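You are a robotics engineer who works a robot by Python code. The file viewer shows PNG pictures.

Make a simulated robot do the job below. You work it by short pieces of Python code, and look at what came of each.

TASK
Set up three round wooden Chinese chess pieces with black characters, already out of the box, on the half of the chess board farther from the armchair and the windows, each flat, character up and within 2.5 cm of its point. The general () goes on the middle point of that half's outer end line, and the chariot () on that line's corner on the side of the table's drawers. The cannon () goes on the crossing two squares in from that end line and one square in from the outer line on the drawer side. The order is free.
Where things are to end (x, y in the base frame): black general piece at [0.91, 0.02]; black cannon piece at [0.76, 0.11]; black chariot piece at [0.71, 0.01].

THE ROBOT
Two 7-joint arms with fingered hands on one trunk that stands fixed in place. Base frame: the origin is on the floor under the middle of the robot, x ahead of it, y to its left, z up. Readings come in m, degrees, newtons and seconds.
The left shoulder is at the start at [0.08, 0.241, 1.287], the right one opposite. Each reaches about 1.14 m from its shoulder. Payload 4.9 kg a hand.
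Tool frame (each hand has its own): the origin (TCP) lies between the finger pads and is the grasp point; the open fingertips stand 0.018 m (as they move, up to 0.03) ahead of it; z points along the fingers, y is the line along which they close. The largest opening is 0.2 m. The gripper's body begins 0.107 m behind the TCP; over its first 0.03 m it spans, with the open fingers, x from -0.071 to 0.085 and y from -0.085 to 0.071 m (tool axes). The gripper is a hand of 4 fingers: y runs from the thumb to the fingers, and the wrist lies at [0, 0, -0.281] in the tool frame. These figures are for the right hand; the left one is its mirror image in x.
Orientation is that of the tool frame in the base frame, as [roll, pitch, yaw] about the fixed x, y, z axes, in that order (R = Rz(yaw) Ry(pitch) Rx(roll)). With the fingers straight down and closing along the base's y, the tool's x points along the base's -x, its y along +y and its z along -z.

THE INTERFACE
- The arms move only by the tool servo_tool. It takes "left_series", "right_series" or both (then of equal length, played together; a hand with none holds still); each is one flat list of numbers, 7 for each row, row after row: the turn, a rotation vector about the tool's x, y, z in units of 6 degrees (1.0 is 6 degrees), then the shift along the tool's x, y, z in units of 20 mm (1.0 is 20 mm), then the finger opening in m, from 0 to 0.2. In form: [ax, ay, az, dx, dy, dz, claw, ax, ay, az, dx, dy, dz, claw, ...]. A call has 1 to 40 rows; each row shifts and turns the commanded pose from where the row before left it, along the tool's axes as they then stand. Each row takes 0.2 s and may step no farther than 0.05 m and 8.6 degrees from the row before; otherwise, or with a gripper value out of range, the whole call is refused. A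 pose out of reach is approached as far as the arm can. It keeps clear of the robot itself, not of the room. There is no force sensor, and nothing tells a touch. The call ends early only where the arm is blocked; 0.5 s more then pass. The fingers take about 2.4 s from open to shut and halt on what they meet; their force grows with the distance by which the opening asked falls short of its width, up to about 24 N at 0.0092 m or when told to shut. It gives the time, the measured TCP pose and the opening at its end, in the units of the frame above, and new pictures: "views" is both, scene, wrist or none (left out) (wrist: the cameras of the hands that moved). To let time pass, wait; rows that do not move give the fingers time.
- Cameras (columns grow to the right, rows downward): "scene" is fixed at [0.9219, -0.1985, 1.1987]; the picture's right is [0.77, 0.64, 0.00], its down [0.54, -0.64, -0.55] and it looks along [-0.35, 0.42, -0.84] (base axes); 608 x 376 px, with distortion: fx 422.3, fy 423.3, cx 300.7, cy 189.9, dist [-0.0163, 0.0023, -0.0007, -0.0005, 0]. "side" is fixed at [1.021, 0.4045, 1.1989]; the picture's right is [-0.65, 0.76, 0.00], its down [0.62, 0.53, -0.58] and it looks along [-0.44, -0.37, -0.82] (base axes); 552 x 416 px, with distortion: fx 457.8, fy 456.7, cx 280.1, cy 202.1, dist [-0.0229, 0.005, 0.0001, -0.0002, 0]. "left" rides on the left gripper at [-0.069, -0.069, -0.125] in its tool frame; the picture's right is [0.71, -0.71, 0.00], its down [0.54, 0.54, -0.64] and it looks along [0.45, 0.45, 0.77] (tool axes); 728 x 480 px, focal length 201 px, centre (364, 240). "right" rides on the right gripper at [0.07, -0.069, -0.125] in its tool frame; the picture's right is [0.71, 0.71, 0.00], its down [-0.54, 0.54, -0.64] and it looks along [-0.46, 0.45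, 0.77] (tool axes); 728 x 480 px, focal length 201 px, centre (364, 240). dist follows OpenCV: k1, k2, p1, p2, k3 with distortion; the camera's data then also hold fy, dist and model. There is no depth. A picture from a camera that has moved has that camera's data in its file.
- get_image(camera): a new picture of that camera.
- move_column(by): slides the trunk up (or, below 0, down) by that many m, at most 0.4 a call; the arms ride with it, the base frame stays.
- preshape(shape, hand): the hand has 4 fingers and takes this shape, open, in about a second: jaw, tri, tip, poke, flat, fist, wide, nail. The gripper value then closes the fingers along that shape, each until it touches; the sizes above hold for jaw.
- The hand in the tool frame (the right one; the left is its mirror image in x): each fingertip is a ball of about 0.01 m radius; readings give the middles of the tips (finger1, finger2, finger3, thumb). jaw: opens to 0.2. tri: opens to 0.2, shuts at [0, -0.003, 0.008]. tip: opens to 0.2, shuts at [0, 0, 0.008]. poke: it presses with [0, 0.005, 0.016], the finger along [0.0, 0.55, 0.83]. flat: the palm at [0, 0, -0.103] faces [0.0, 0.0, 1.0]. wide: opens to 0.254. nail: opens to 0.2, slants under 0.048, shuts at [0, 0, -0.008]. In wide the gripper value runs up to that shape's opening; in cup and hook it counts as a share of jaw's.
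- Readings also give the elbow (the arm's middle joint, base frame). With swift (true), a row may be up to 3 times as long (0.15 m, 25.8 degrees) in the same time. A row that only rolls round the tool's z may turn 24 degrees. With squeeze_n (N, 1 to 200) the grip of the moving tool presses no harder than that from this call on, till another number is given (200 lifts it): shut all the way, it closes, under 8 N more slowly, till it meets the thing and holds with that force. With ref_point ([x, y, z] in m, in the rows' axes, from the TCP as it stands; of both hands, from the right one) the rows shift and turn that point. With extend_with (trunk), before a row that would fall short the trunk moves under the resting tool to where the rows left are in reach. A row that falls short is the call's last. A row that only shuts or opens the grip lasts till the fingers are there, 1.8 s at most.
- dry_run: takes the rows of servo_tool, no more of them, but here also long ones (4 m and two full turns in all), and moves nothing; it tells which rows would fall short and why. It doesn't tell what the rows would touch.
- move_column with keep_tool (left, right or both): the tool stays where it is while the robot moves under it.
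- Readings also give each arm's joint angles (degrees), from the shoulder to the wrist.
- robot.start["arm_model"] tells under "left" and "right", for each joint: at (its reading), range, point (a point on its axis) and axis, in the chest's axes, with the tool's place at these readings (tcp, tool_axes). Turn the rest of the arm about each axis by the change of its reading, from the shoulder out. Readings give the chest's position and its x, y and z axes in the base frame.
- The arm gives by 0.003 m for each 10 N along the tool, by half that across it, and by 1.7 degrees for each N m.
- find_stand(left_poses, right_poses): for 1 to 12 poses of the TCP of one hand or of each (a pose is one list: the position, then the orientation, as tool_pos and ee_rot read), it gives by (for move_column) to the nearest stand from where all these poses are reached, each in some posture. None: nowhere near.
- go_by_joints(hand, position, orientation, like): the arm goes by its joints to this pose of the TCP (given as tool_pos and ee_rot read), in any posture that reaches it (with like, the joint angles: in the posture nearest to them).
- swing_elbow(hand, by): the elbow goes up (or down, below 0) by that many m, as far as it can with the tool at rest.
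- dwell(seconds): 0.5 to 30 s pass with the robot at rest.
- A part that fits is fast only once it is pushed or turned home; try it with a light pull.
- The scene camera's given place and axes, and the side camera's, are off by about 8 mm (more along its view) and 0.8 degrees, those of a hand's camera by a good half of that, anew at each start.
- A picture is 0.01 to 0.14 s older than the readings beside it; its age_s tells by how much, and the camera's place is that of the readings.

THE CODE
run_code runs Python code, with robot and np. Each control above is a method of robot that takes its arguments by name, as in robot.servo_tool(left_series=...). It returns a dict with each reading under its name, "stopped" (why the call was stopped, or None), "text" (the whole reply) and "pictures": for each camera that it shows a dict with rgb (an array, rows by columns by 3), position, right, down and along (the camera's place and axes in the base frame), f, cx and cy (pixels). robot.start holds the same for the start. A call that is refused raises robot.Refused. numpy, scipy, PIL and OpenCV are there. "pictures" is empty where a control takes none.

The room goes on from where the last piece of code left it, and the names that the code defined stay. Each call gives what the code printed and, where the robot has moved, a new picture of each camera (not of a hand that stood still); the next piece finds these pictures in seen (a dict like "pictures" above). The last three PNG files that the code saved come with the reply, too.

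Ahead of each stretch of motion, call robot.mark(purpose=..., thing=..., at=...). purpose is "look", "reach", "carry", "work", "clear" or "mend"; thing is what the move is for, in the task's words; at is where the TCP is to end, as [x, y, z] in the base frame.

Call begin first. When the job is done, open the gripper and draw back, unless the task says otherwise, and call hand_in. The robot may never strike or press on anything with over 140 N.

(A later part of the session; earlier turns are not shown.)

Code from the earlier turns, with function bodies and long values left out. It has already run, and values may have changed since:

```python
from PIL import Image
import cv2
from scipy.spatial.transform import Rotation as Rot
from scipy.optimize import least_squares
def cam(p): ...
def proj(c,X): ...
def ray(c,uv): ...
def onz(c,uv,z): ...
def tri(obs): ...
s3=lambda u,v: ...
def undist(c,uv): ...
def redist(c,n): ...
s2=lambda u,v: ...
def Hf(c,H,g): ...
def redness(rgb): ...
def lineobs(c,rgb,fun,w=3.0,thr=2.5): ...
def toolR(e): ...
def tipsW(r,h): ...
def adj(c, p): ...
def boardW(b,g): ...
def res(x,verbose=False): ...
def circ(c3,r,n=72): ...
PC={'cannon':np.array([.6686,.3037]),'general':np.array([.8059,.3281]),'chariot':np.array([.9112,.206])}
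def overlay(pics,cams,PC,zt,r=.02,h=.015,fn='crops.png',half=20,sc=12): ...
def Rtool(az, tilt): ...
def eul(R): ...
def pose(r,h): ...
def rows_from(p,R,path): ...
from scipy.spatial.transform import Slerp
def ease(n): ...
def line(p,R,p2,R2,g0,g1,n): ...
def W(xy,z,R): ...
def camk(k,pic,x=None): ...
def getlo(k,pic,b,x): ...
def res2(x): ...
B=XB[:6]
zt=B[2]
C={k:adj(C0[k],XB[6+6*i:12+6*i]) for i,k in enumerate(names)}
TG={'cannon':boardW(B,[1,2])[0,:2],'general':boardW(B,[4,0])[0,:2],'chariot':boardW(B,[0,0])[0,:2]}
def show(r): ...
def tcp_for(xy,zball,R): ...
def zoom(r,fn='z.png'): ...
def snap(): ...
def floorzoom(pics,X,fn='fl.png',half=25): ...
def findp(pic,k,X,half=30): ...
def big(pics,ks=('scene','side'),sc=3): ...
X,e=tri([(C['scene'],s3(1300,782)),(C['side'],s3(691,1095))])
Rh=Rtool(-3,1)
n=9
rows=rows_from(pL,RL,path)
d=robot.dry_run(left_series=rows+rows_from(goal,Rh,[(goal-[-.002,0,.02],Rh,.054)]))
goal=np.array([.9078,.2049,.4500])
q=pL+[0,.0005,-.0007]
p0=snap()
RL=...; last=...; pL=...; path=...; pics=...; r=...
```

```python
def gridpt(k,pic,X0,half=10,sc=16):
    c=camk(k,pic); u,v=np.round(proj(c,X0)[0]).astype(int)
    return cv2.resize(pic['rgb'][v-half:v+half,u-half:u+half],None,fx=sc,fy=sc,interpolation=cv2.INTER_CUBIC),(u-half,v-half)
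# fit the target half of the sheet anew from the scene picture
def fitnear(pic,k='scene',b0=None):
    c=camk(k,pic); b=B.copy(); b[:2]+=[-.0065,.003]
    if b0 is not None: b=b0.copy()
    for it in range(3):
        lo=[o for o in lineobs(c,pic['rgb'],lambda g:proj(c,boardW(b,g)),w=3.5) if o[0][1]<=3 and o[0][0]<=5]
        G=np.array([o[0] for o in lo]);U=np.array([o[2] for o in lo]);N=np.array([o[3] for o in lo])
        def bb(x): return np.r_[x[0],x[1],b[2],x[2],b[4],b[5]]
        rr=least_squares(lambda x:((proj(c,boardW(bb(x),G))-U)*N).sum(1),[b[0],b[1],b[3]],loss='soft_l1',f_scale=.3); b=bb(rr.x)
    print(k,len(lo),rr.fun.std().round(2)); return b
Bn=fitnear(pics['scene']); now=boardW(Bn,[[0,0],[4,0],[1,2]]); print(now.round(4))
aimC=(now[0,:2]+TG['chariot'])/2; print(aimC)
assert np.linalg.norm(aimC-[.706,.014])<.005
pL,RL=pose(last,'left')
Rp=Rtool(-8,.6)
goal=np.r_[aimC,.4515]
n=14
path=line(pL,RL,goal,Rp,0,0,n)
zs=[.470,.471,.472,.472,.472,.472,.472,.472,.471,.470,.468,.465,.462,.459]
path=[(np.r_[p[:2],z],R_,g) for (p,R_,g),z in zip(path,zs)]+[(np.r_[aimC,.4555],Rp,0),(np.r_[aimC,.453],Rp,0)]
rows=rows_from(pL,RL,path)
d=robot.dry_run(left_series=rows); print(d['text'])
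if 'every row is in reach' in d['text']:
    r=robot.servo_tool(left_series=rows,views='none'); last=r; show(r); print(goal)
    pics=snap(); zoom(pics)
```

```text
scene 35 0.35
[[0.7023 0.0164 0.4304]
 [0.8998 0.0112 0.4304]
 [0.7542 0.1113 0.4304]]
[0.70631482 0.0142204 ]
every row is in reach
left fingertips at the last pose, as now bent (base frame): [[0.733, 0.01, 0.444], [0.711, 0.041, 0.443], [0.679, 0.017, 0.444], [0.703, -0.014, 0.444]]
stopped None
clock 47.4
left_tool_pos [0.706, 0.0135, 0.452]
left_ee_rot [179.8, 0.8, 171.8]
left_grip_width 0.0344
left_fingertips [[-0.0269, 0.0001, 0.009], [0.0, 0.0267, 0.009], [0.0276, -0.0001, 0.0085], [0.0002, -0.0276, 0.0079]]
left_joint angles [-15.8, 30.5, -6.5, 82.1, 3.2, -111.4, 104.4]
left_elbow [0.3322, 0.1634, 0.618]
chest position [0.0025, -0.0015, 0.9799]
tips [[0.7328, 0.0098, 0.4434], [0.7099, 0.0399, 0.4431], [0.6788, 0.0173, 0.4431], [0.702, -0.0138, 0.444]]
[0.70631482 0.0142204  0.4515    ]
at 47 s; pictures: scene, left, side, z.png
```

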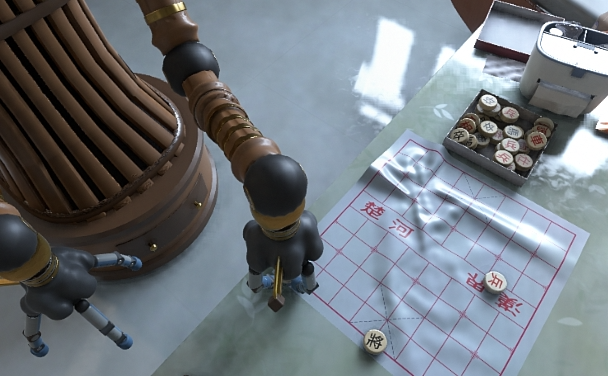

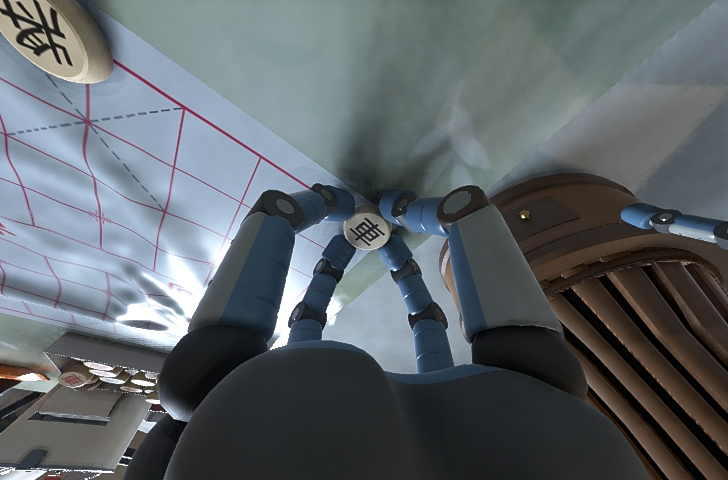

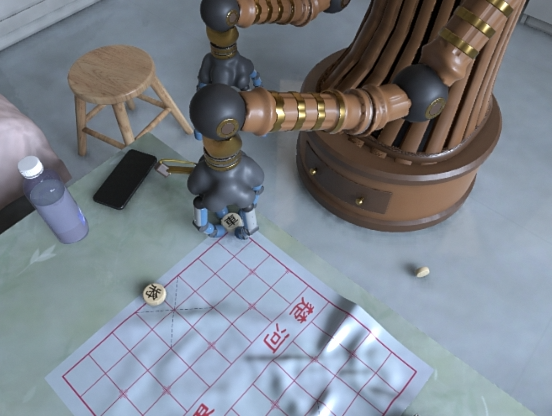

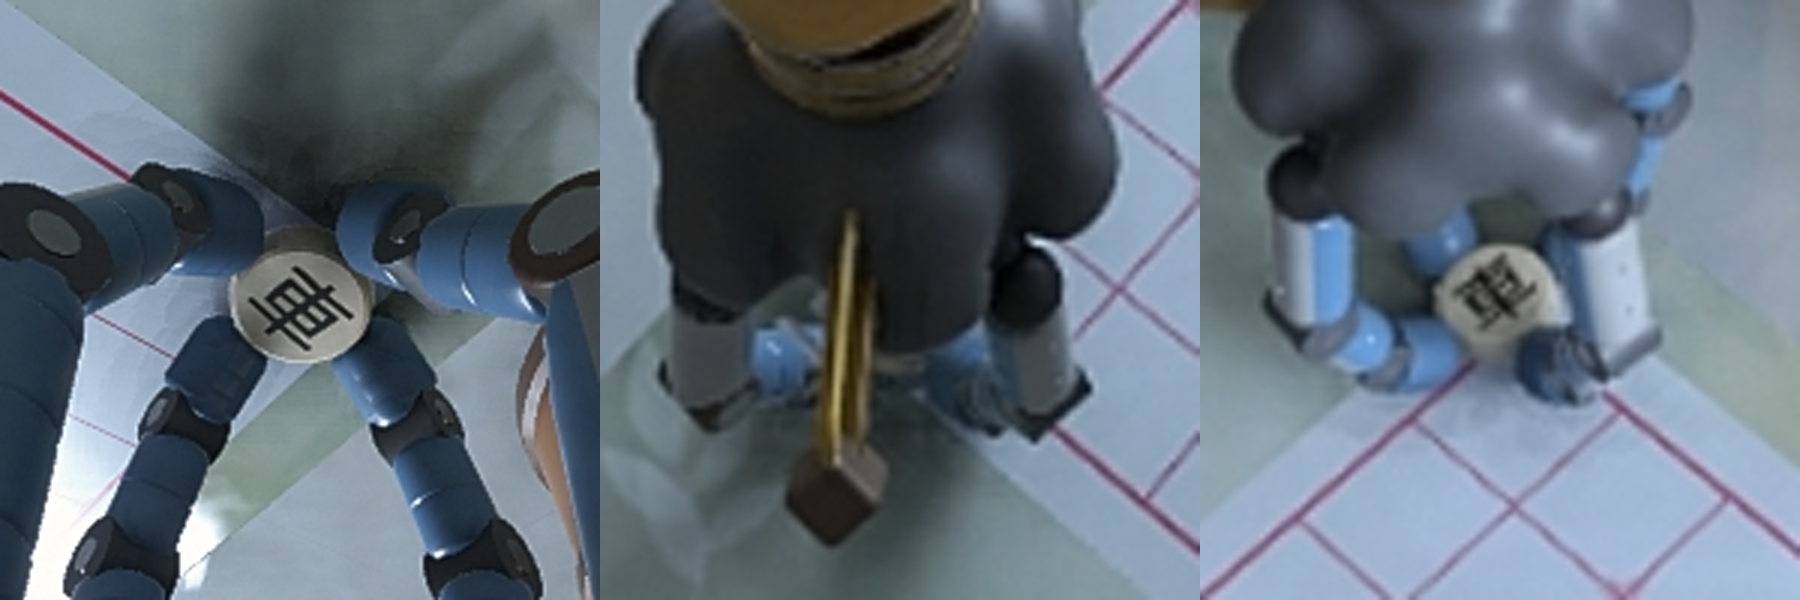

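```python
pL,RL=pose(last,'left')
robot.mark(purpose="clear",thing="black chariot piece",at=[float(pL[0]),float(pL[1]),.476])
path=[(pL,RL,.047),(pL,RL,.047)]+[(pL+[0,0,d],RL,.054) for d in [.005,.013,.020,.024]]
r=robot.servo_tool(left_series=rows_from(pL,RL,path),views='none'); last=r; show(r)
pics=snap(); zoom(pics)
from scipy.interpolate import CubicSpline
def spline(ptsl,R0,R1,g0,g1,n,ramp=.25):
    Pn=np.array(ptsl,float); s=np.r_[0,np.cumsum(np.linalg.norm(np.diff(Pn,axis=0),axis=1))]
    cs=CubicSpline(s/s[-1],Pn,bc_type='natural'); sl=Slerp([0,1],Rot.from_matrix([R0,R1]))
    t=(np.arange(n)+.5)/n; v=np.minimum(1,np.minimum(t,1-t)/ramp); v=np.sin(v*np.pi/2); u=np.cumsum(v)/v.sum(); u[-1]=1
    return [(cs(x),sl(x).as_matrix(),g0 if x<.3 else g1) for x in u]
XF=np.array([.295,.322]); nF=np.array([.6,.8])
pL,RL=pose(last,'left'); RF=Rtool(-37,0)
pathF=spline([pL,[.60,.11,.48],[.48,.225,.41],[.37,.31,.25],[*(XF+.018*nF),.09]],RL,RF,.054,.07,24)
print(np.round([p for p,_,_ in pathF],3))
d=robot.dry_run(left_series=rows_from(pL,RL,pathF+[(np.r_[XF+.03*nF,.018],RF,.07)])); print(d['text'])
```

```text
stopped None
clock 49.9
left_tool_pos [0.7052, 0.0125, 0.476]
left_ee_rot [179.8, 0.8, 171.8]
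left_grip_width 0.0526
left_fingertips [[-0.0368, -0.0007, 0.0087], [0.0005, 0.0375, 0.0084], [0.037, -0.0004, 0.0082], [0.0004, -0.0369, 0.0071]]
left_joint angles [-15.0, 31.6, -7.6, 83.7, 4.0, -113.8, 105.0]
left_elbow [0.3366, 0.1664, 0.6241]
chest position [0.0035, -0.0007, 0.9829]
tips [[0.7416, 0.0066, 0.4678], [0.7102, 0.0497, 0.4677], [0.6686, 0.0174, 0.4673], [0.6996, -0.024, 0.4688]]
[[0.702 0.016 0.477]
 [0.691 0.025 0.478]
 [0.675 0.04  0.48 ]
 [0.654 0.06  0.482]
 [0.63  0.082 0.483]
 [0.604 0.107 0.481]
 [0.578 0.131 0.474]
 [0.553 0.155 0.464]
 [0.529 0.179 0.45 ]
 [0.505 0.201 0.433]
 [0.483 0.222 0.413]
 [0.461 0.242 0.39 ]
 [0.441 0.259 0.366]
 [0.421 0.275 0.339]
 [0.403 0.288 0.311]
 [0.386 0.3   0.281]
 [0.37  0.31  0.25 ]
 [0.355 0.318 0.218]
 [0.342 0.324 0.186]
 [0.33  0.329 0.155]
 [0.32  0.332 0.128]
 [0.312 0.334 0.107]
 [0.307 0.336 0.094]
 [0.306 0.336 0.09 ]]
left hand would fall short: row 23, 24 (row 23: joint 1, 3 at its end (1 is at the shoulder); short by 0.014 m and 1.0 degrees; another posture of the arm reaches the last pose; with extend_with the robot looks for a place from which the rows are in reach)
left fingertips at the last pose, as now bent (base frame): [[0.344, 0.322, 0.007], [0.337, 0.374, 0.007], [0.285, 0.366, 0.008], [0.293, 0.315, 0.008]]
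at 50 s; pictures: scene, left, side, z.png
```

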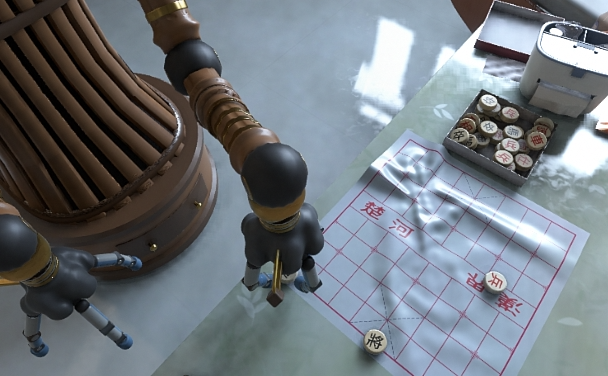

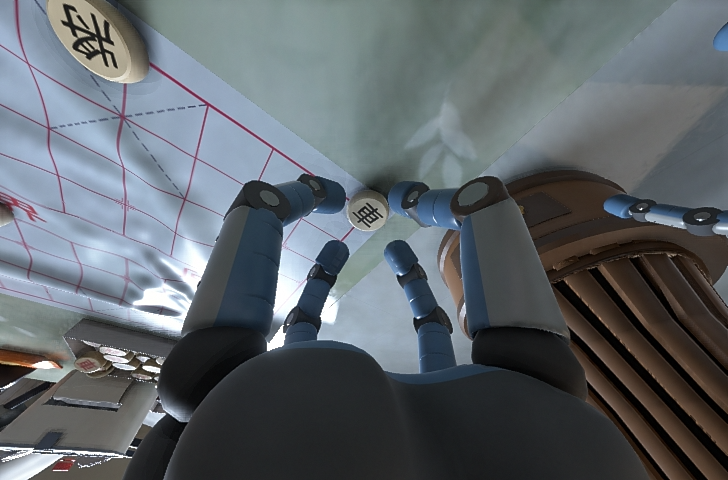

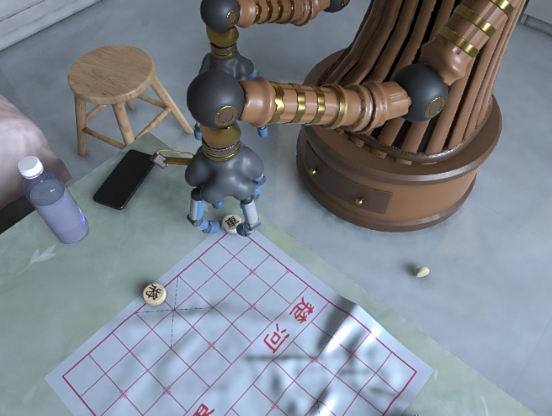

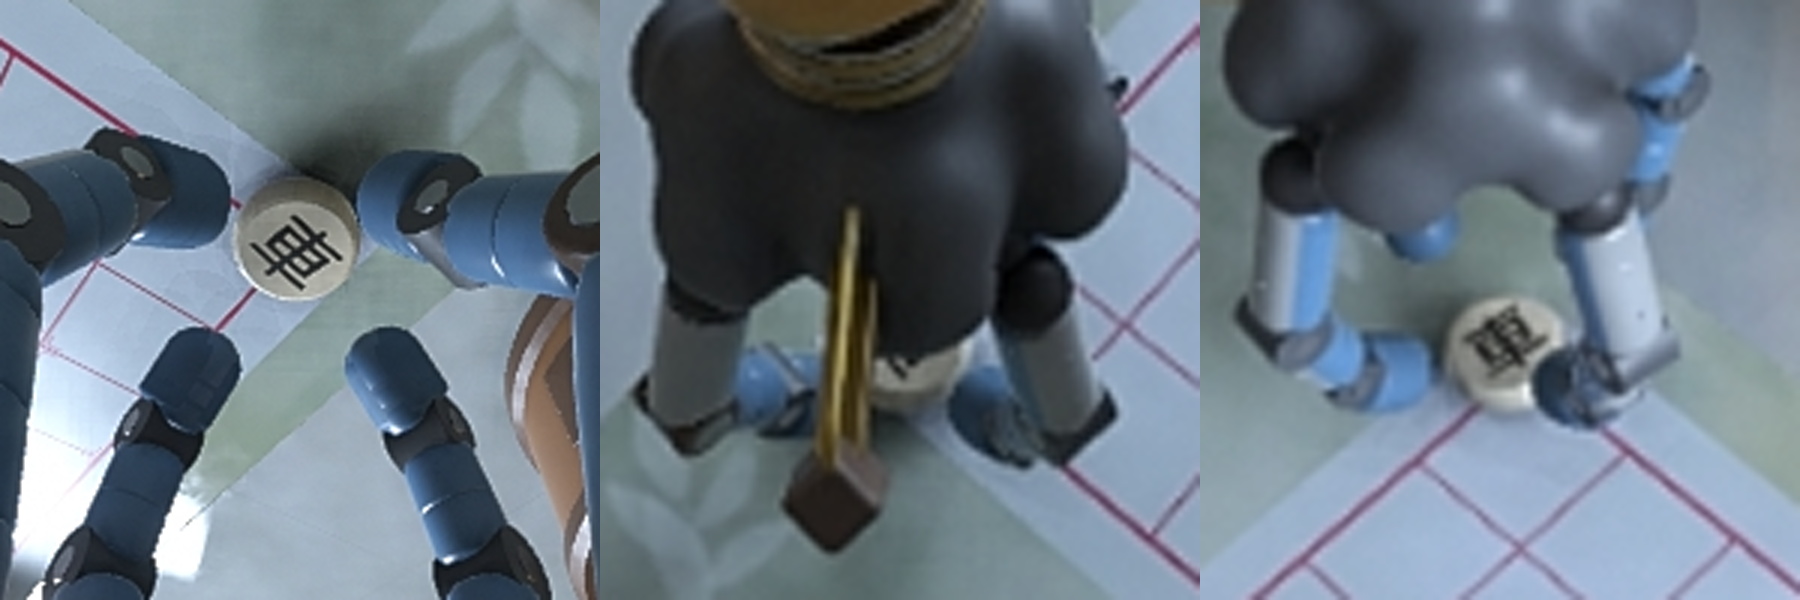

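```python
AM=robot.start['arm_model']['left']
def fk(q,r=None):
    r=last if r is None else r
    T=np.eye(4); ptsj=[]
    for i in range(7):
        a=np.array(AM['axis'][i]);a=a/np.linalg.norm(a);p=np.array(AM['point'][i])
        ptsj.append(T[:3,:3]@p+T[:3,3])
        Rj=Rot.from_rotvec(a*np.radians(q[i]-AM['at'][i])).as_matrix(); M=np.eye(4);M[:3,:3]=Rj;M[:3,3]=p-Rj@p; T=T@M
    A=np.array(r['chest axes']).T; c=np.array(r['chest position'])
    return c+A@(T[:3,:3]@np.array(AM['tcp'])+T[:3,3]),A@T[:3,:3]@np.array(AM['tool_axes']).T,c+np.array(ptsj)@A.T
print(fk(last['left_joint angles'])[0],last['left_tool_pos'])
lo_,hi_=np.array(AM['range']).T
def ik(p,R,q0,fix=None):
    def f(q):
        pp,RR_,J=fk(q); e=np.r_[(pp-p)*100,Rot.from_matrix(RR_@R.T).as_rotvec()*30,(q-q0)*1e-4]
        return np.r_[e,(q[fix[0]]-fix[1])*.1] if fix else e
    s=least_squares(f,np.clip(q0,lo_+.1,hi_-.1),bounds=(lo_,hi_)); return s.x,np.linalg.norm(s.fun[:6])
pg=np.r_[XF+.03*nF,.018]
q=np.array([20,-10,0,70,0,-60,35.])
for j3 in [60,40,20,0,-20,-40,-60,-80,-100,-120]:
    q,e=ik(pg,RF,q,(2,j3)); print(q.round(0),round(e,3),fk(q)[2][3].round(3))
cands={'out':[pL,[.60,.13,.48],[.51,.28,.41],[.43,.39,.24],[*(XF+.018*nF),.09]],
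'out2':[pL,[.61,.14,.48],[.53,.31,.40],[.44,.42,.22],[*(XF+.018*nF),.09]],
'low':[pL,[.60,.11,.48],[.51,.21,.39],[.44,.29,.2],[*(XF+.018*nF),.09]],
'mid':[pL,[.60,.13,.48],[.50,.26,.39],[.41,.34,.21],[*(XF+.018*nF),.09]]}
for k,v in cands.items():
    pf=spline(v,RL,RF,.054,.07,26)
    d=robot.dry_run(left_series=rows_from(pL,RL,pf+[(pg,RF,.07)])); print(k,d['text'].split('\n')[0])
```

```text
[0.70571335 0.01228047 0.47928103] [0.7052, 0.0125, 0.476]
[-66. -29.  38.  75.  23. -53.  70.] 0.604 [0.025 0.425 0.578]
[-66. -30.  37.  75.  22. -52.  72.] 0.089 [0.022 0.43  0.581]
[-11. -17.  20.  76.   7. -59.  41.] 0.0 [-0.013  0.272  0.545]
[ 24. -16.   0.  76.   0. -60.  29.] 0.0 [0.007 0.207 0.542]
[ 60. -17. -20.  76.  -7. -59.  16.] 0.0 [0.043 0.149 0.545]
[107. -28. -36.  75. -20. -54.  -9.] 0.096 [0.156 0.077 0.571]
[107. -27. -38.  75. -20. -55.  -7.] 0.609 [0.155 0.082 0.569]
[107. -26. -39.  73. -21. -56.  -5.] 1.169 [0.154 0.089 0.567]
[107. -25. -41.  72. -21. -57.  -3.] 1.802 [0.153 0.097 0.564]
[107. -23. -44.  70. -21. -58.  -0.] 2.561 [0.151 0.107 0.56 ]
out left hand would fall short: row 26 (row 26: joint 1, 3 at its end (1 is at the shoulder); short by 0.006 m and 0.0 degrees; another posture of the arm reaches the last pose; with extend_with the robot looks for a place from which the rows are in reach)
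out2 left hand would fall short: row 26 (row 26: joint 1, 3 at its end (1 is at the shoulder); short by 0.006 m and 0.0 degrees; another posture of the arm reaches the last pose; with extend_with the robot looks for a place from which the rows are in reach)
low left hand would fall short: row 26 (row 26: joint 1, 3 at its end (1 is at the shoulder); short by 0.006 m and 0.0 degrees; another posture of the arm reaches the last pose; with extend_with the robot looks for a place from which the rows are in reach)
mid left hand would fall short: row 26 (row 26: joint 1, 3 at its end (1 is at the shoulder); short by 0.006 m and 0.0 degrees; another posture of the arm reaches the last pose; with extend_with the robot looks for a place from which the rows are in reach)
at 50 s; pictures: scene, side
```

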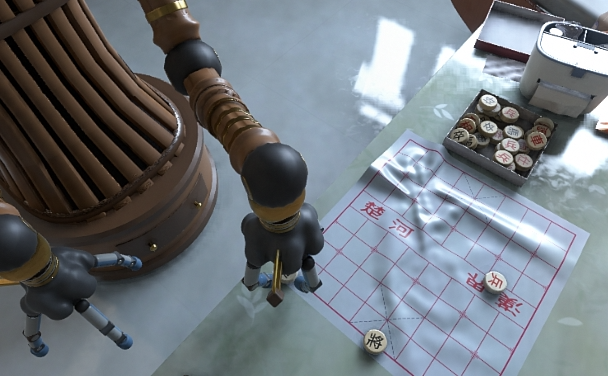

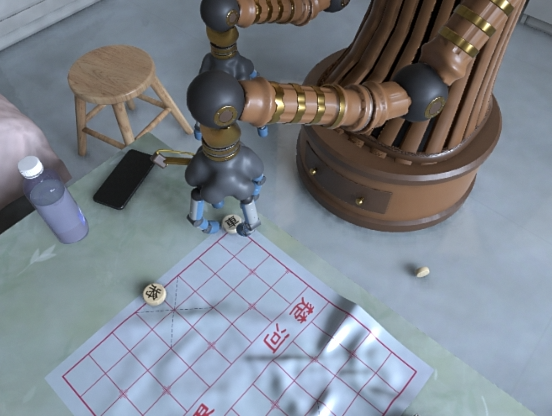

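```python
def leaned(pf,amp,c=.35,w=.35):
    Pn=np.array([pL]+[p for p,_,_ in pf]); s=np.cumsum(np.linalg.norm(np.diff(Pn,axis=0),axis=1)); s/=s[-1]; out=[]
    for (p,R_,g),x in zip(pf,s):
        b=np.sin(np.pi/2*x/c)**2 if x<c else np.cos(np.pi/2*min(1,(x-c)/(.9-c)))**2
        az=np.arctan2(p[1]-.24,p[0]-.08); ax=np.array([np.sin(az),-np.cos(az),0])
        out.append((p,Rot.from_rotvec(ax*np.radians(amp*b)).as_matrix()@R_,g))
    return out
for k in ['low','mid']:
  for amp in (0,8,14,20):
    pf=leaned(spline(cands[k],RL,RF,.054,.07,26),amp,c=.25)
    q=np.array(last['left_joint angles'],float); j6=[];j2=[]
    for p,R_,g in pf[::2]:
        q,e=ik(p,R_,q,(2,0)); j6.append(int(q[5])); j2.append(int(q[1]))
    d=robot.dry_run(left_series=rows_from(pL,RL,pf+[(pg,RF,.07)])); print(k,amp,j6,j2,d['text'].split('\n')[0][:110])
```

```text
low 0 [-114, -114, -114, -114, -114, -114, -108, -100, -92, -84, -78, -73, -70] [31, 27, 19, 11, 4, 0, -4, -7, -9, -12, -16, -19, -21] left hand would fall short: row 26 (row 26: joint 1, 3 at its end (1 is at the shoulder); short by 0.006 m and
low 8 [-114, -114, -114, -114, -114, -109, -103, -96, -90, -84, -78, -73, -70] [30, 26, 18, 10, 3, -3, -7, -9, -11, -13, -16, -19, -21] left hand would fall short: row 26 (row 26: joint 1, 3 at its end (1 is at the shoulder); short by 0.006 m and
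low 14 [-114, -114, -114, -111, -108, -103, -98, -93, -88, -83, -78, -73, -70] [30, 26, 17, 7, 0, -6, -10, -11, -11, -13, -16, -19, -21] every row is in reach
low 20 [-114, -114, -112, -105, -101, -97, -93, -90, -87, -83, -78, -73, -70] [30, 26, 16, 3, -4, -10, -12, -13, -12, -13, -16, -19, -21] every row is in reach
mid 0 [-114, -114, -114, -114, -114, -114, -112, -105, -96, -88, -80, -74, -70] [31, 27, 20, 12, 5, 0, -3, -7, -11, -14, -17, -20, -21] left hand would fall short: row 26 (row 26: joint 1, 3 at its end (1 is at the shoulder); short by 0.006 m and
mid 8 [-114, -114, -114, -114, -114, -112, -107, -101, -94, -87, -80, -74, -70] [31, 26, 18, 10, 4, -1, -6, -9, -12, -14, -17, -20, -21] left hand would fall short: row 26 (row 26: joint 1, 3 at its end (1 is at the shoulder); short by 0.006 m and
mid 14 [-114, -114, -114, -111, -109, -106, -102, -98, -93, -87, -80, -74, -70] [31, 26, 18, 8, 0, -5, -9, -11, -13, -14, -17, -20, -21] every row is in reach
mid 20 [-114, -114, -112, -105, -102, -100, -97, -95, -91, -86, -80, -74, -70] [30, 26, 16, 4, -3, -8, -11, -13, -14, -15, -17, -20, -21] every row is in reach
at 50 s; pictures: scene, side
```

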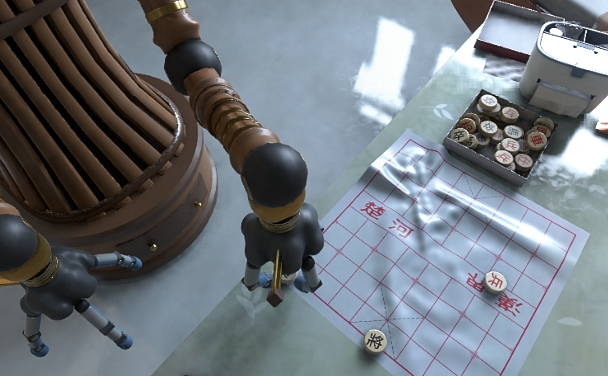

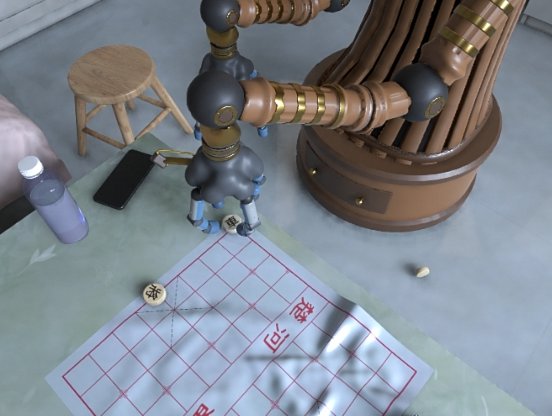

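```python
pf=leaned(spline(cands['mid'],RL,RF,.054,.07,24),17,c=.25)
rows=rows_from(pL,RL,pf)
d=robot.dry_run(left_series=rows_from(pL,RL,pf+[(pg,RF,.07)])); print(d['text'])
if 'every row is in reach' in d['text']:
    robot.mark(purpose="mend",thing="black cannon piece",at=[float(pg[0]),float(pg[1]),.02])
    r=robot.servo_tool(left_series=rows,views='none'); last=r; show(r); print(pf[-1][0])
    pics=snap(); zoom(pics); big(pics,('left','scene'))
```

```text
every row is in reach
left fingertips at the last pose, as now bent (base frame): [[0.345, 0.322, 0.007], [0.337, 0.374, 0.007], [0.285, 0.367, 0.008], [0.293, 0.315, 0.008]]
stopped None
clock 56.3
left_tool_pos [0.3091, 0.3347, 0.0877]
left_ee_rot [180.0, 0.1, 143.1]
left_grip_width 0.0701
left_fingertips [[-0.0444, 0.0005, 0.0076], [0.0002, 0.0453, 0.0084], [0.044, -0.0001, 0.0086], [0.0001, -0.044, 0.0085]]
left_joint angles [12.6, -21.8, 5.4, 91.2, 2.2, -69.4, 34.9]
left_elbow [-0.0465, 0.2178, 0.5527]
chest position [0.002, -0.0001, 0.9827]
tips [[0.3449, 0.3084, 0.0802], [0.3362, 0.371, 0.0793], [0.2739, 0.361, 0.079], [0.2826, 0.2996, 0.0792]]
[0.3058 0.3364 0.09  ]
at 56 s; pictures: scene, left, side, z.png, left_big.png, scene_big.png
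```

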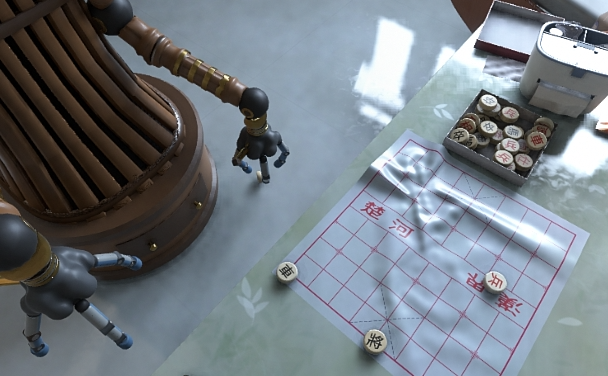

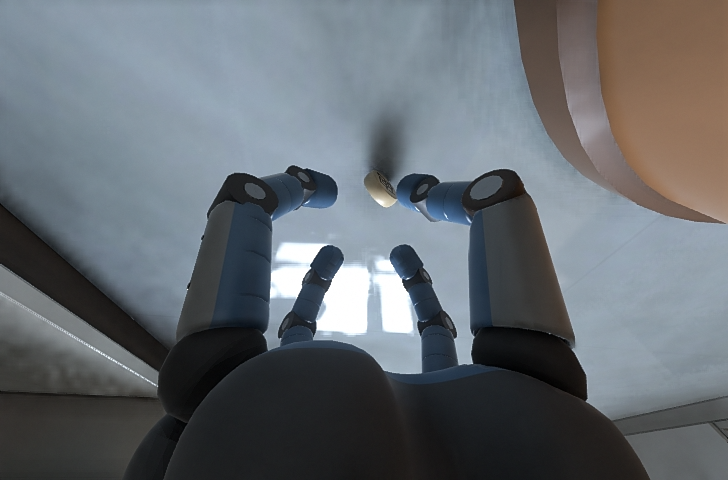

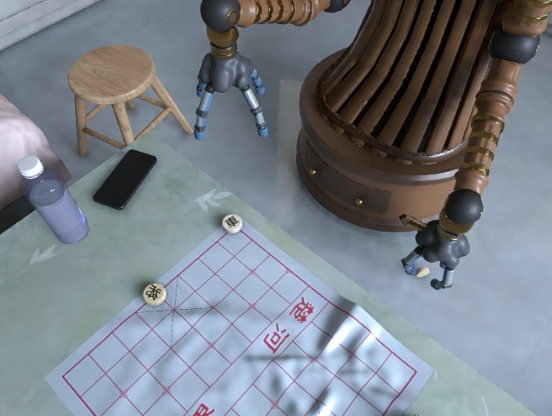

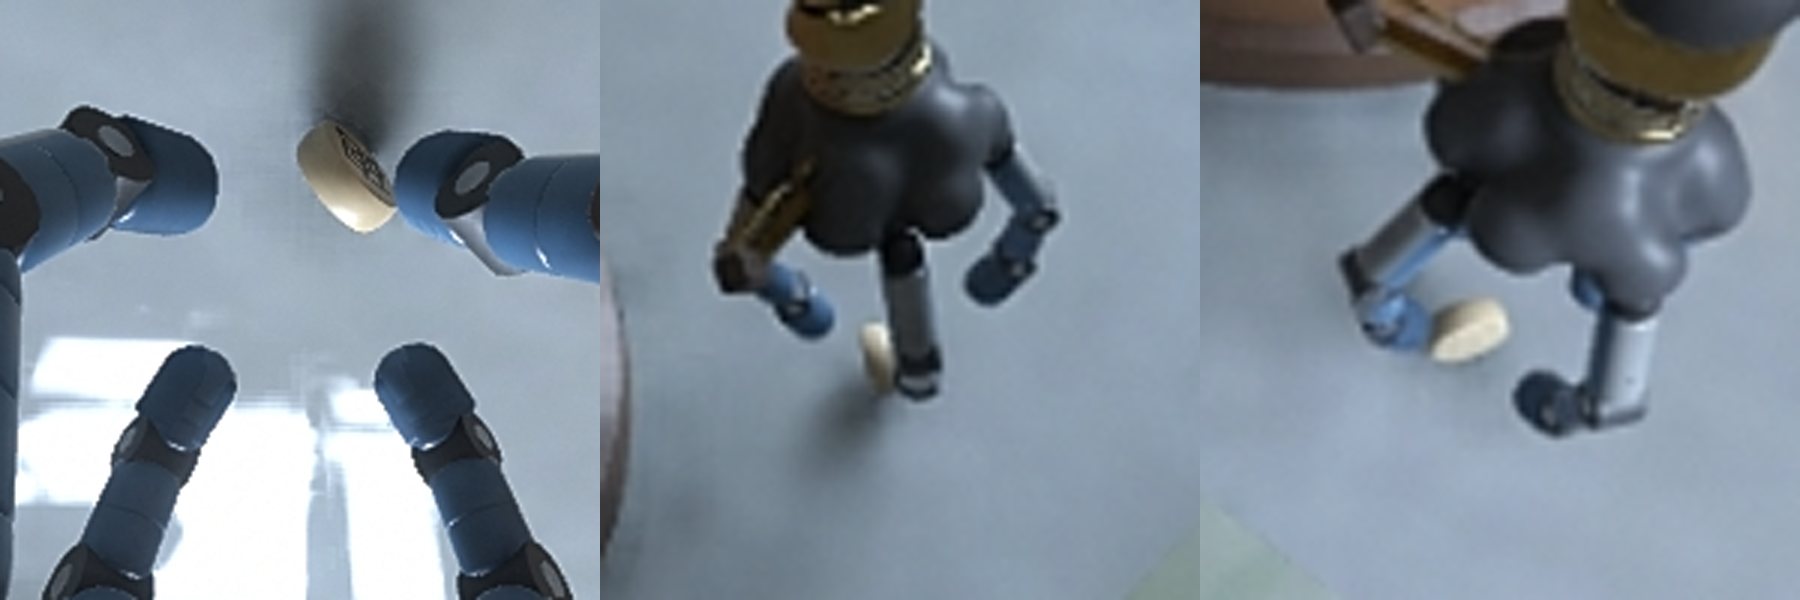

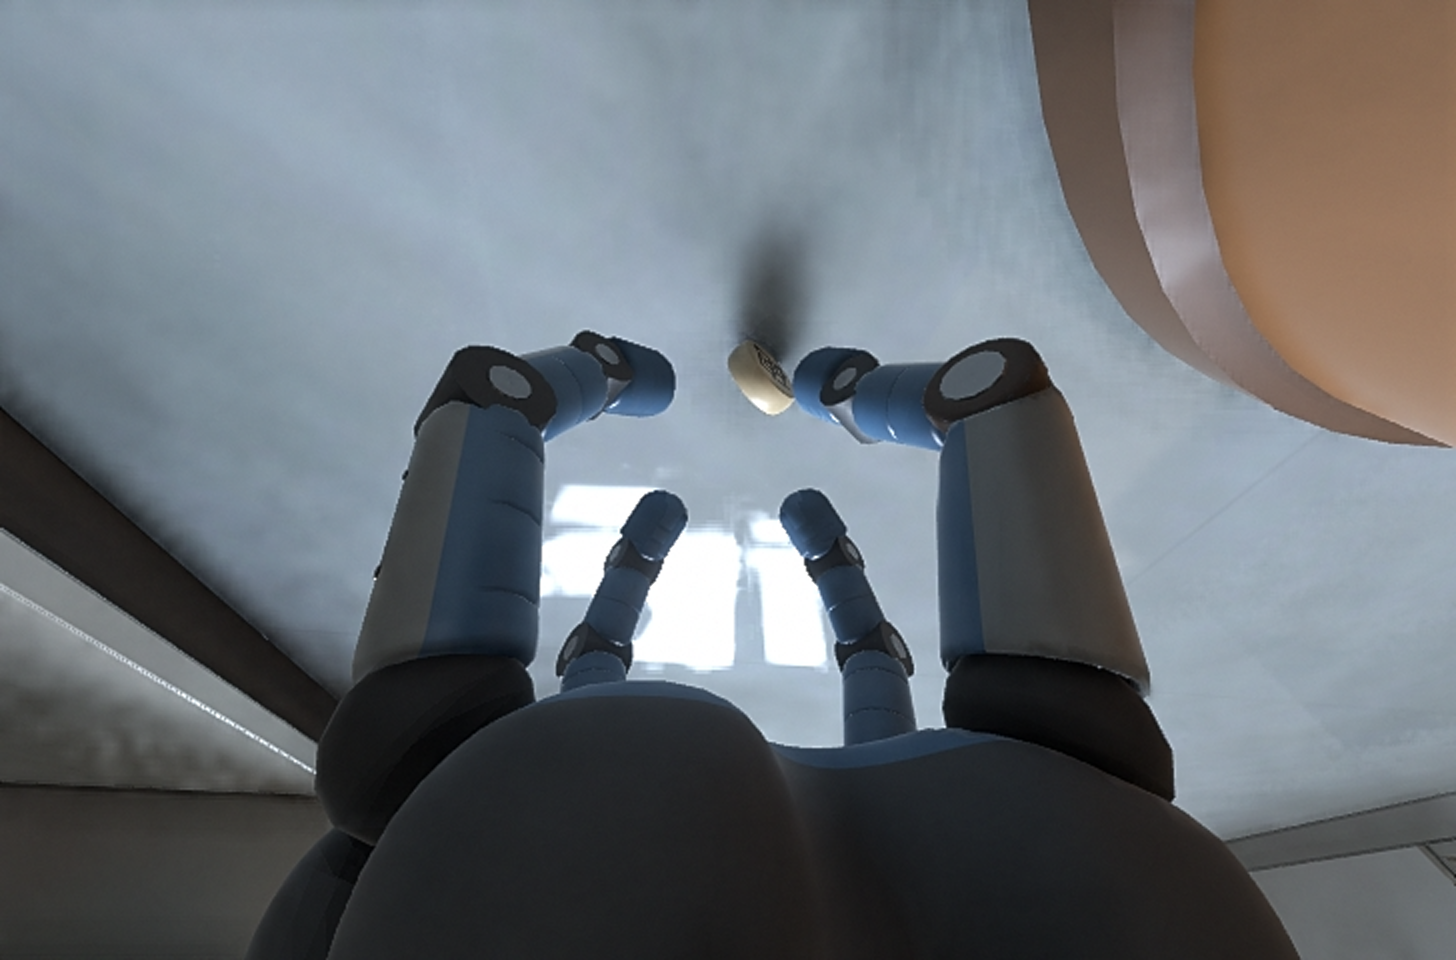

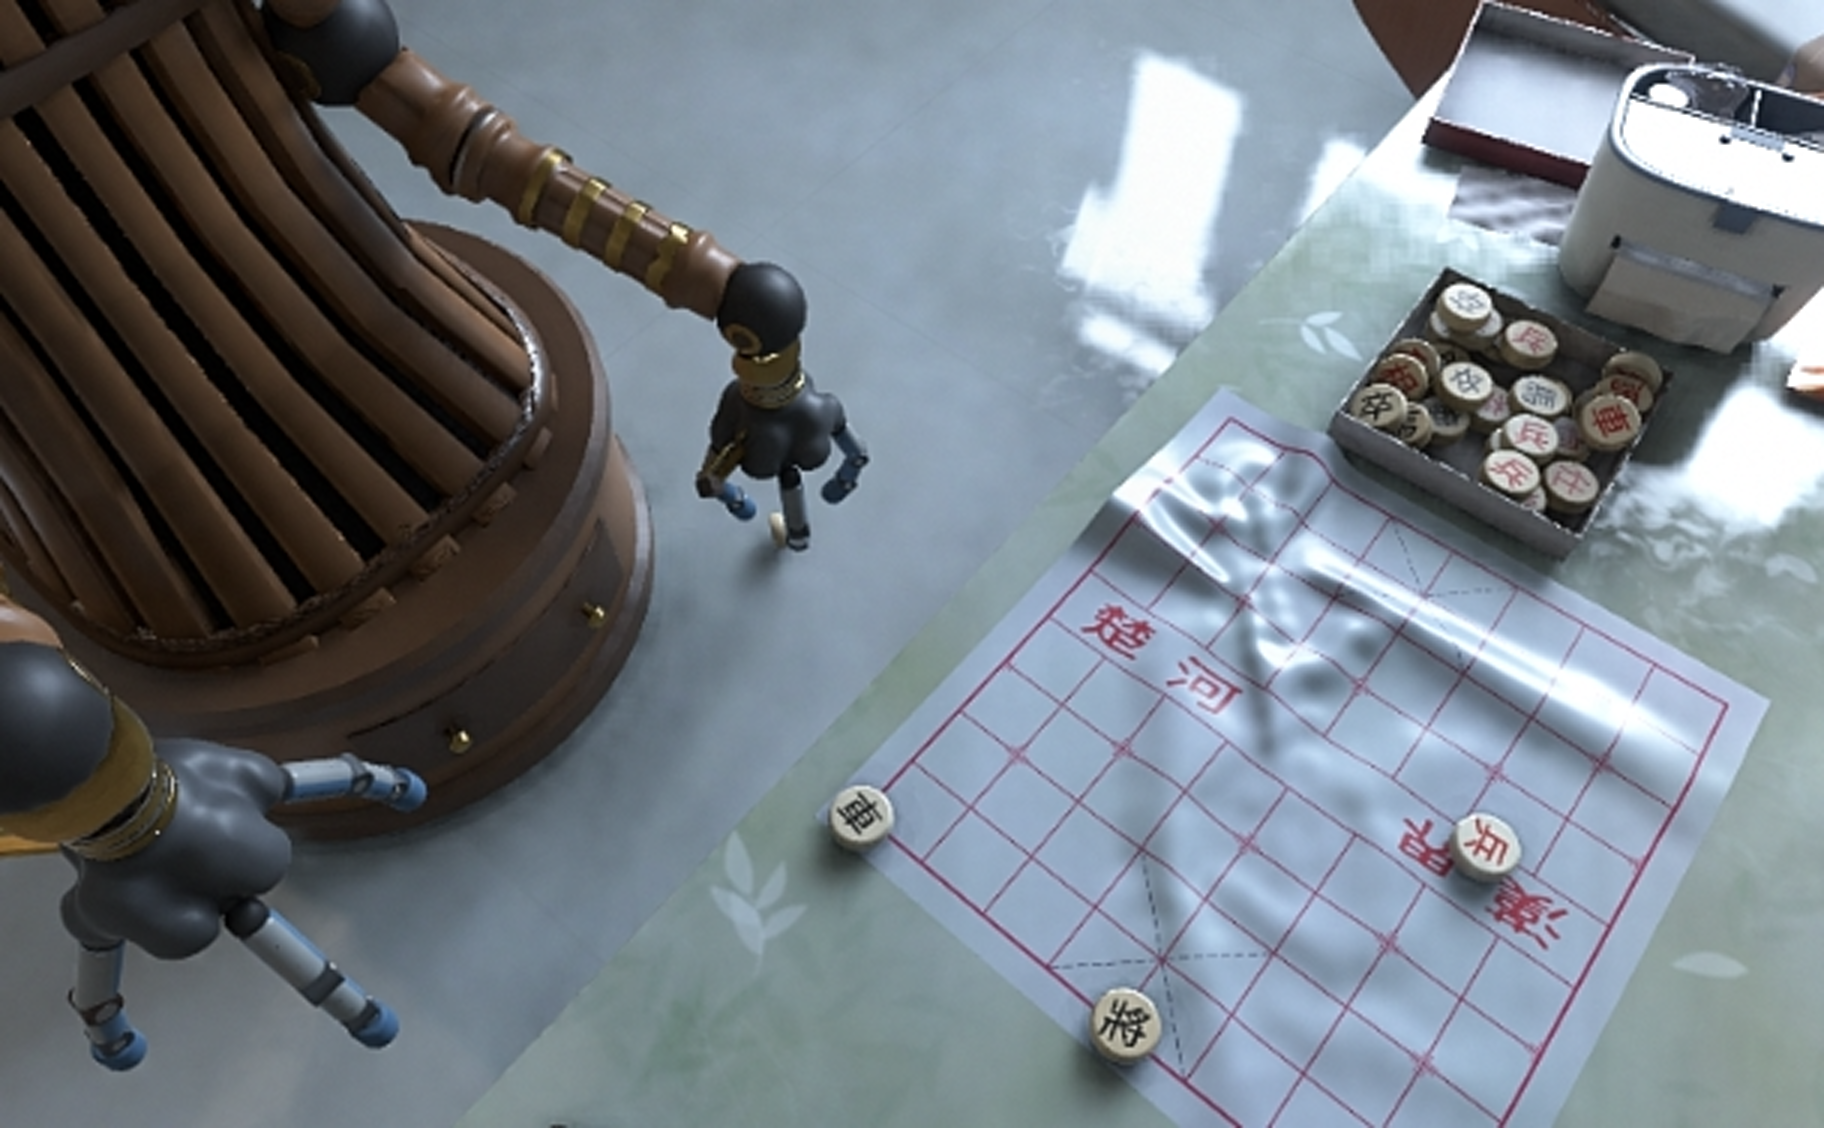

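```python
cl=camk('left',pics['left']); img=pics['left']['rgb']
Xc=onz(cl,s2(762,377),.0195); print(Xc)
def standing(X,azn,r=.0195,h=.0135):
    n=np.array([np.cos(azn),np.sin(azn),0]); t=np.array([-n[1],n[0],0]); a=np.linspace(0,2*np.pi,48,endpoint=False)
    ring=lambda rr,o: X+o*n+rr*(np.cos(a)[:,None]*t+np.sin(a)[:,None]*np.array([0,0,1]))
    return ring(r-.0022,-h/2),ring(r,0),ring(r-.0022,h/2)
t=[]
for azn in (48,53,58):
    u,v=381,188;half=28;sc=10
    im=cv2.resize(img[v-half:v+half,u-half:u+half],None,fx=sc,fy=sc,interpolation=cv2.INTER_CUBIC)
    for ring,col in zip(standing(Xc,np.radians(azn)),[(255,0,0),(0,255,0),(0,0,255)]):
        for w in (proj(cl,ring)-[u-half,v-half]+.5)*sc-.5: cv2.circle(im,tuple(int(round(x)) for x in w),1,col,-1)
    t.append(im)
Image.fromarray(np.hstack(t)).save('crops.png')
for n,(a,b) in {'general':((1126,1021),s3(465,883)),'chariot':((861,815),(232.3,223.6))}.items():
    print(n,tri([(C['scene'],s3(*a)),(C['side'],b)]))
```

```text
[0.29443335 0.32368491 0.0195    ]
general (array([0.9048264 , 0.01420512, 0.43972391]), [array([-0., -0.]), array([-0.,  0.])])
chariot (array([0.7050478 , 0.01336361, 0.43765594]), [array([0., 0.]), array([ 0., -0.])])
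at 56 s; pictures: crops.png
```

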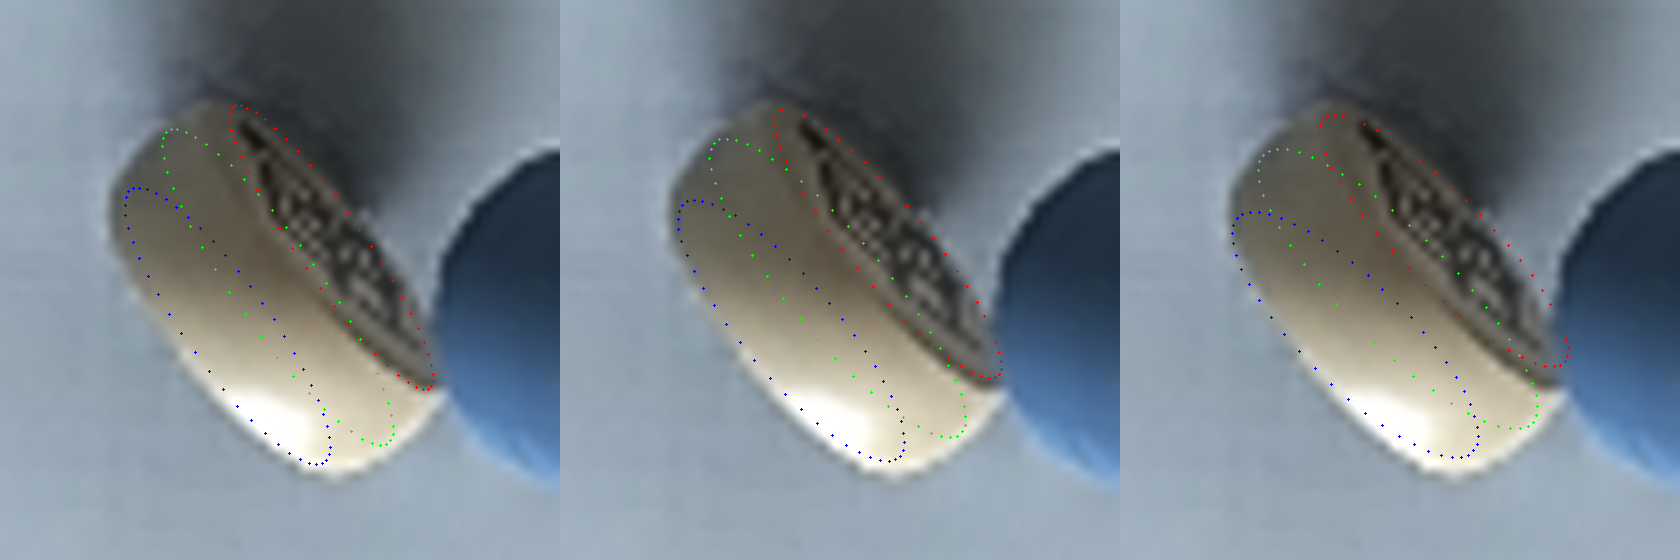

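```python
pL,RL=pose(last,'left')
nF=np.array([np.cos(np.radians(50)),np.sin(np.radians(50))]); XF=Xc[:2]
thumb=RL@np.array([0,-.044,0])
def at(s,z): return np.r_[XF+s*nF-thumb[:2],z]
wp=[pL+(at(-.029,.043)-pL)*s for s in (.12,.4,.7,.92)]+[at(-.028,.0415),at(-.023,.041),at(-.017,.041),at(-.012,.041),at(-.007,.041),at(-.003,.041)]
print(np.round(wp,4))
r=robot.servo_tool(left_series=rows_from(pL,RL,[(p,RL,.07) for p in wp]),views='none'); last=r; show(r)
pics=snap(); zoom(pics)
```

```text
[[0.3083 0.3349 0.0823]
 [0.3063 0.3355 0.0698]
 [0.3043 0.3361 0.0564]
 [0.3028 0.3365 0.0466]
 [0.3029 0.3374 0.0415]
 [0.3061 0.3413 0.041 ]
 [0.3099 0.3458 0.041 ]
 [0.3131 0.3497 0.041 ]
 [0.3164 0.3535 0.041 ]
 [0.3189 0.3566 0.041 ]]
stopped None
clock 58.6
left_tool_pos [0.3175, 0.3573, 0.0414]
left_ee_rot [-179.9, 0.1, 143.1]
left_grip_width 0.0701
left_fingertips [[-0.0444, 0.0005, 0.0076], [0.0002, 0.0453, 0.0084], [0.044, -0.0001, 0.0086], [0.0001, -0.044, 0.0085]]
left_joint angles [8.0, -17.1, 10.7, 80.5, 3.7, -63.6, 33.4]
left_elbow [-0.0134, 0.2376, 0.5428]
chest position [0.0021, 0.0, 0.9827]
tips [[0.3533, 0.331, 0.0339], [0.3445, 0.3936, 0.0329], [0.2823, 0.3836, 0.0327], [0.291, 0.3222, 0.033]]
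at 59 s; pictures: scene, left, side, z.png
```

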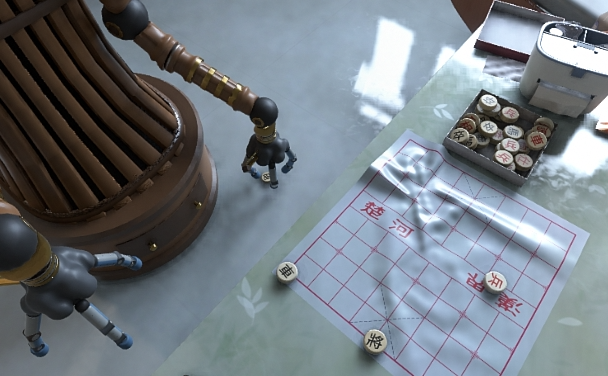

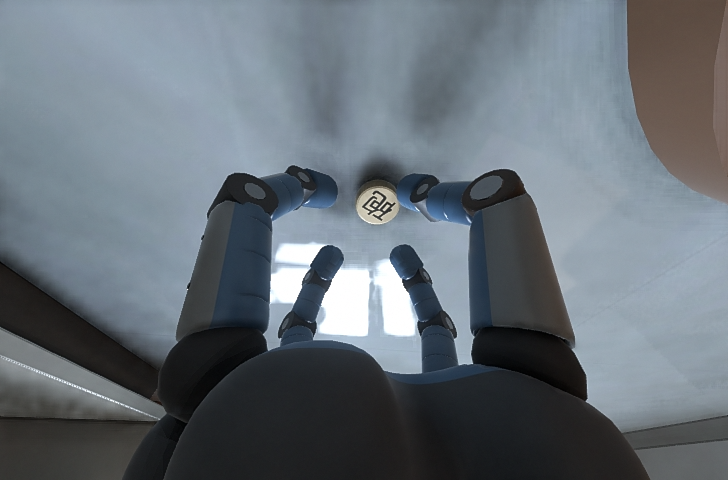

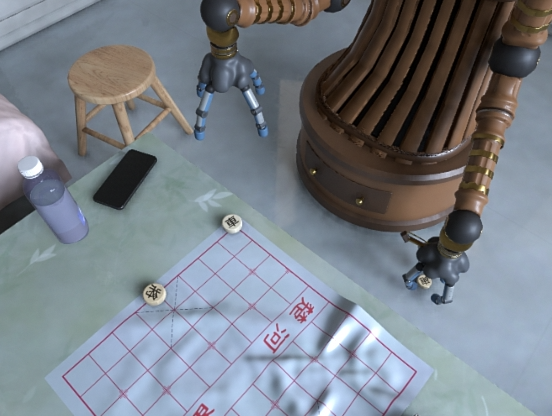

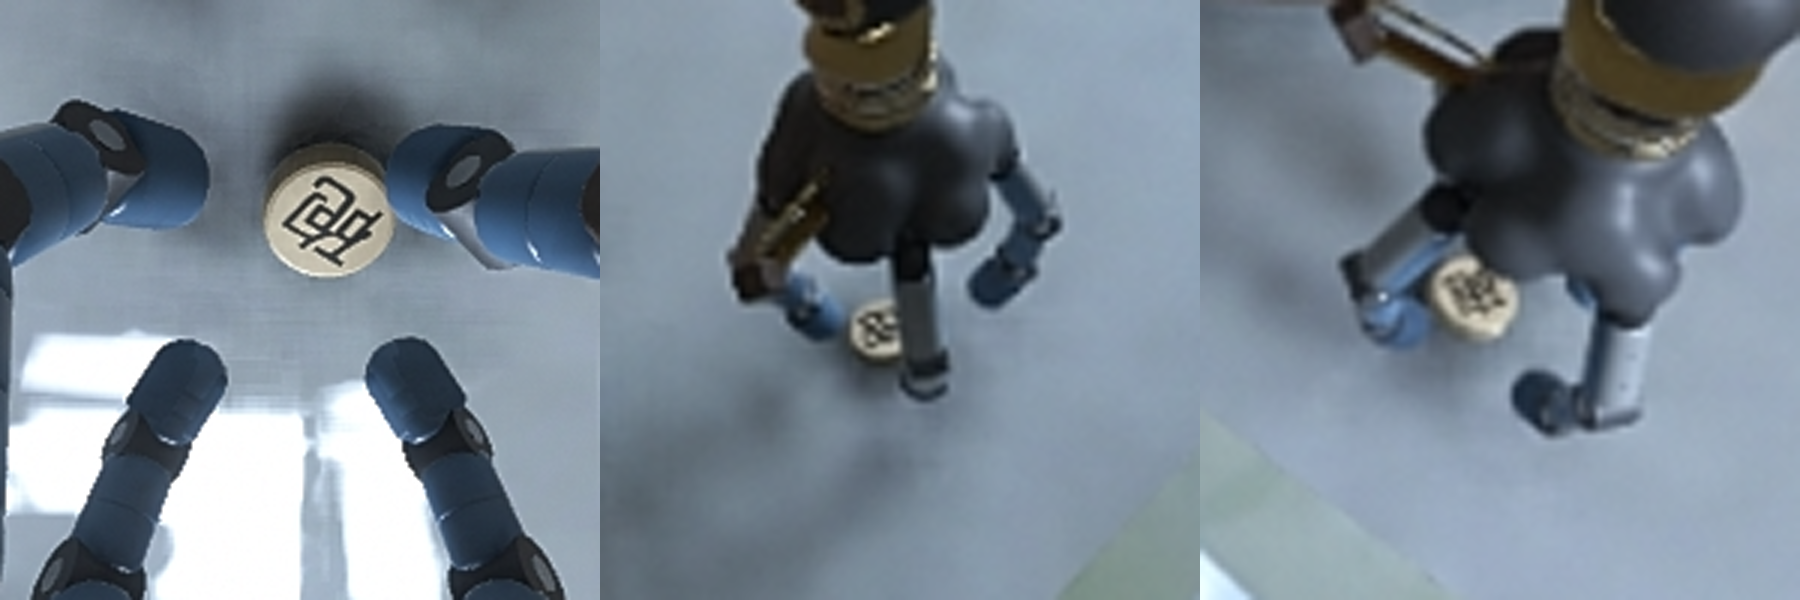

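```python
cl=camk('left',pics['left']); img=pics['left']['rgb'].astype(float)
m=((img[...,0]-img[...,2])>12); m[:170]=False; m[235:]=False; m[:,:345]=False; m[:,405:]=False
m=cv2.morphologyEx(m.astype(np.uint8),cv2.MORPH_CLOSE,np.ones((7,7),np.uint8)); yy,xx=np.nonzero(m)
hull=cv2.convexHull(np.c_[xx,yy].astype(np.int32)); mm=cv2.moments(hull); uv=(mm['m10']/mm['m00'],mm['m01']/mm['m00']); print(uv,xx.min(),xx.max(),yy.min(),yy.max())
Xk=onz(cl,uv,.0075); print(Xk)
overlay(pics,{'left':cl},{'c':Xk[:2]},0.,r=.0195,h=.0135,half=50,sc=9)
```

```text
(377.12646400842215, 203.35846821950256) 356 398 183 222
[0.31139524 0.34393195 0.0075    ]
at 59 s; pictures: crops.png
```

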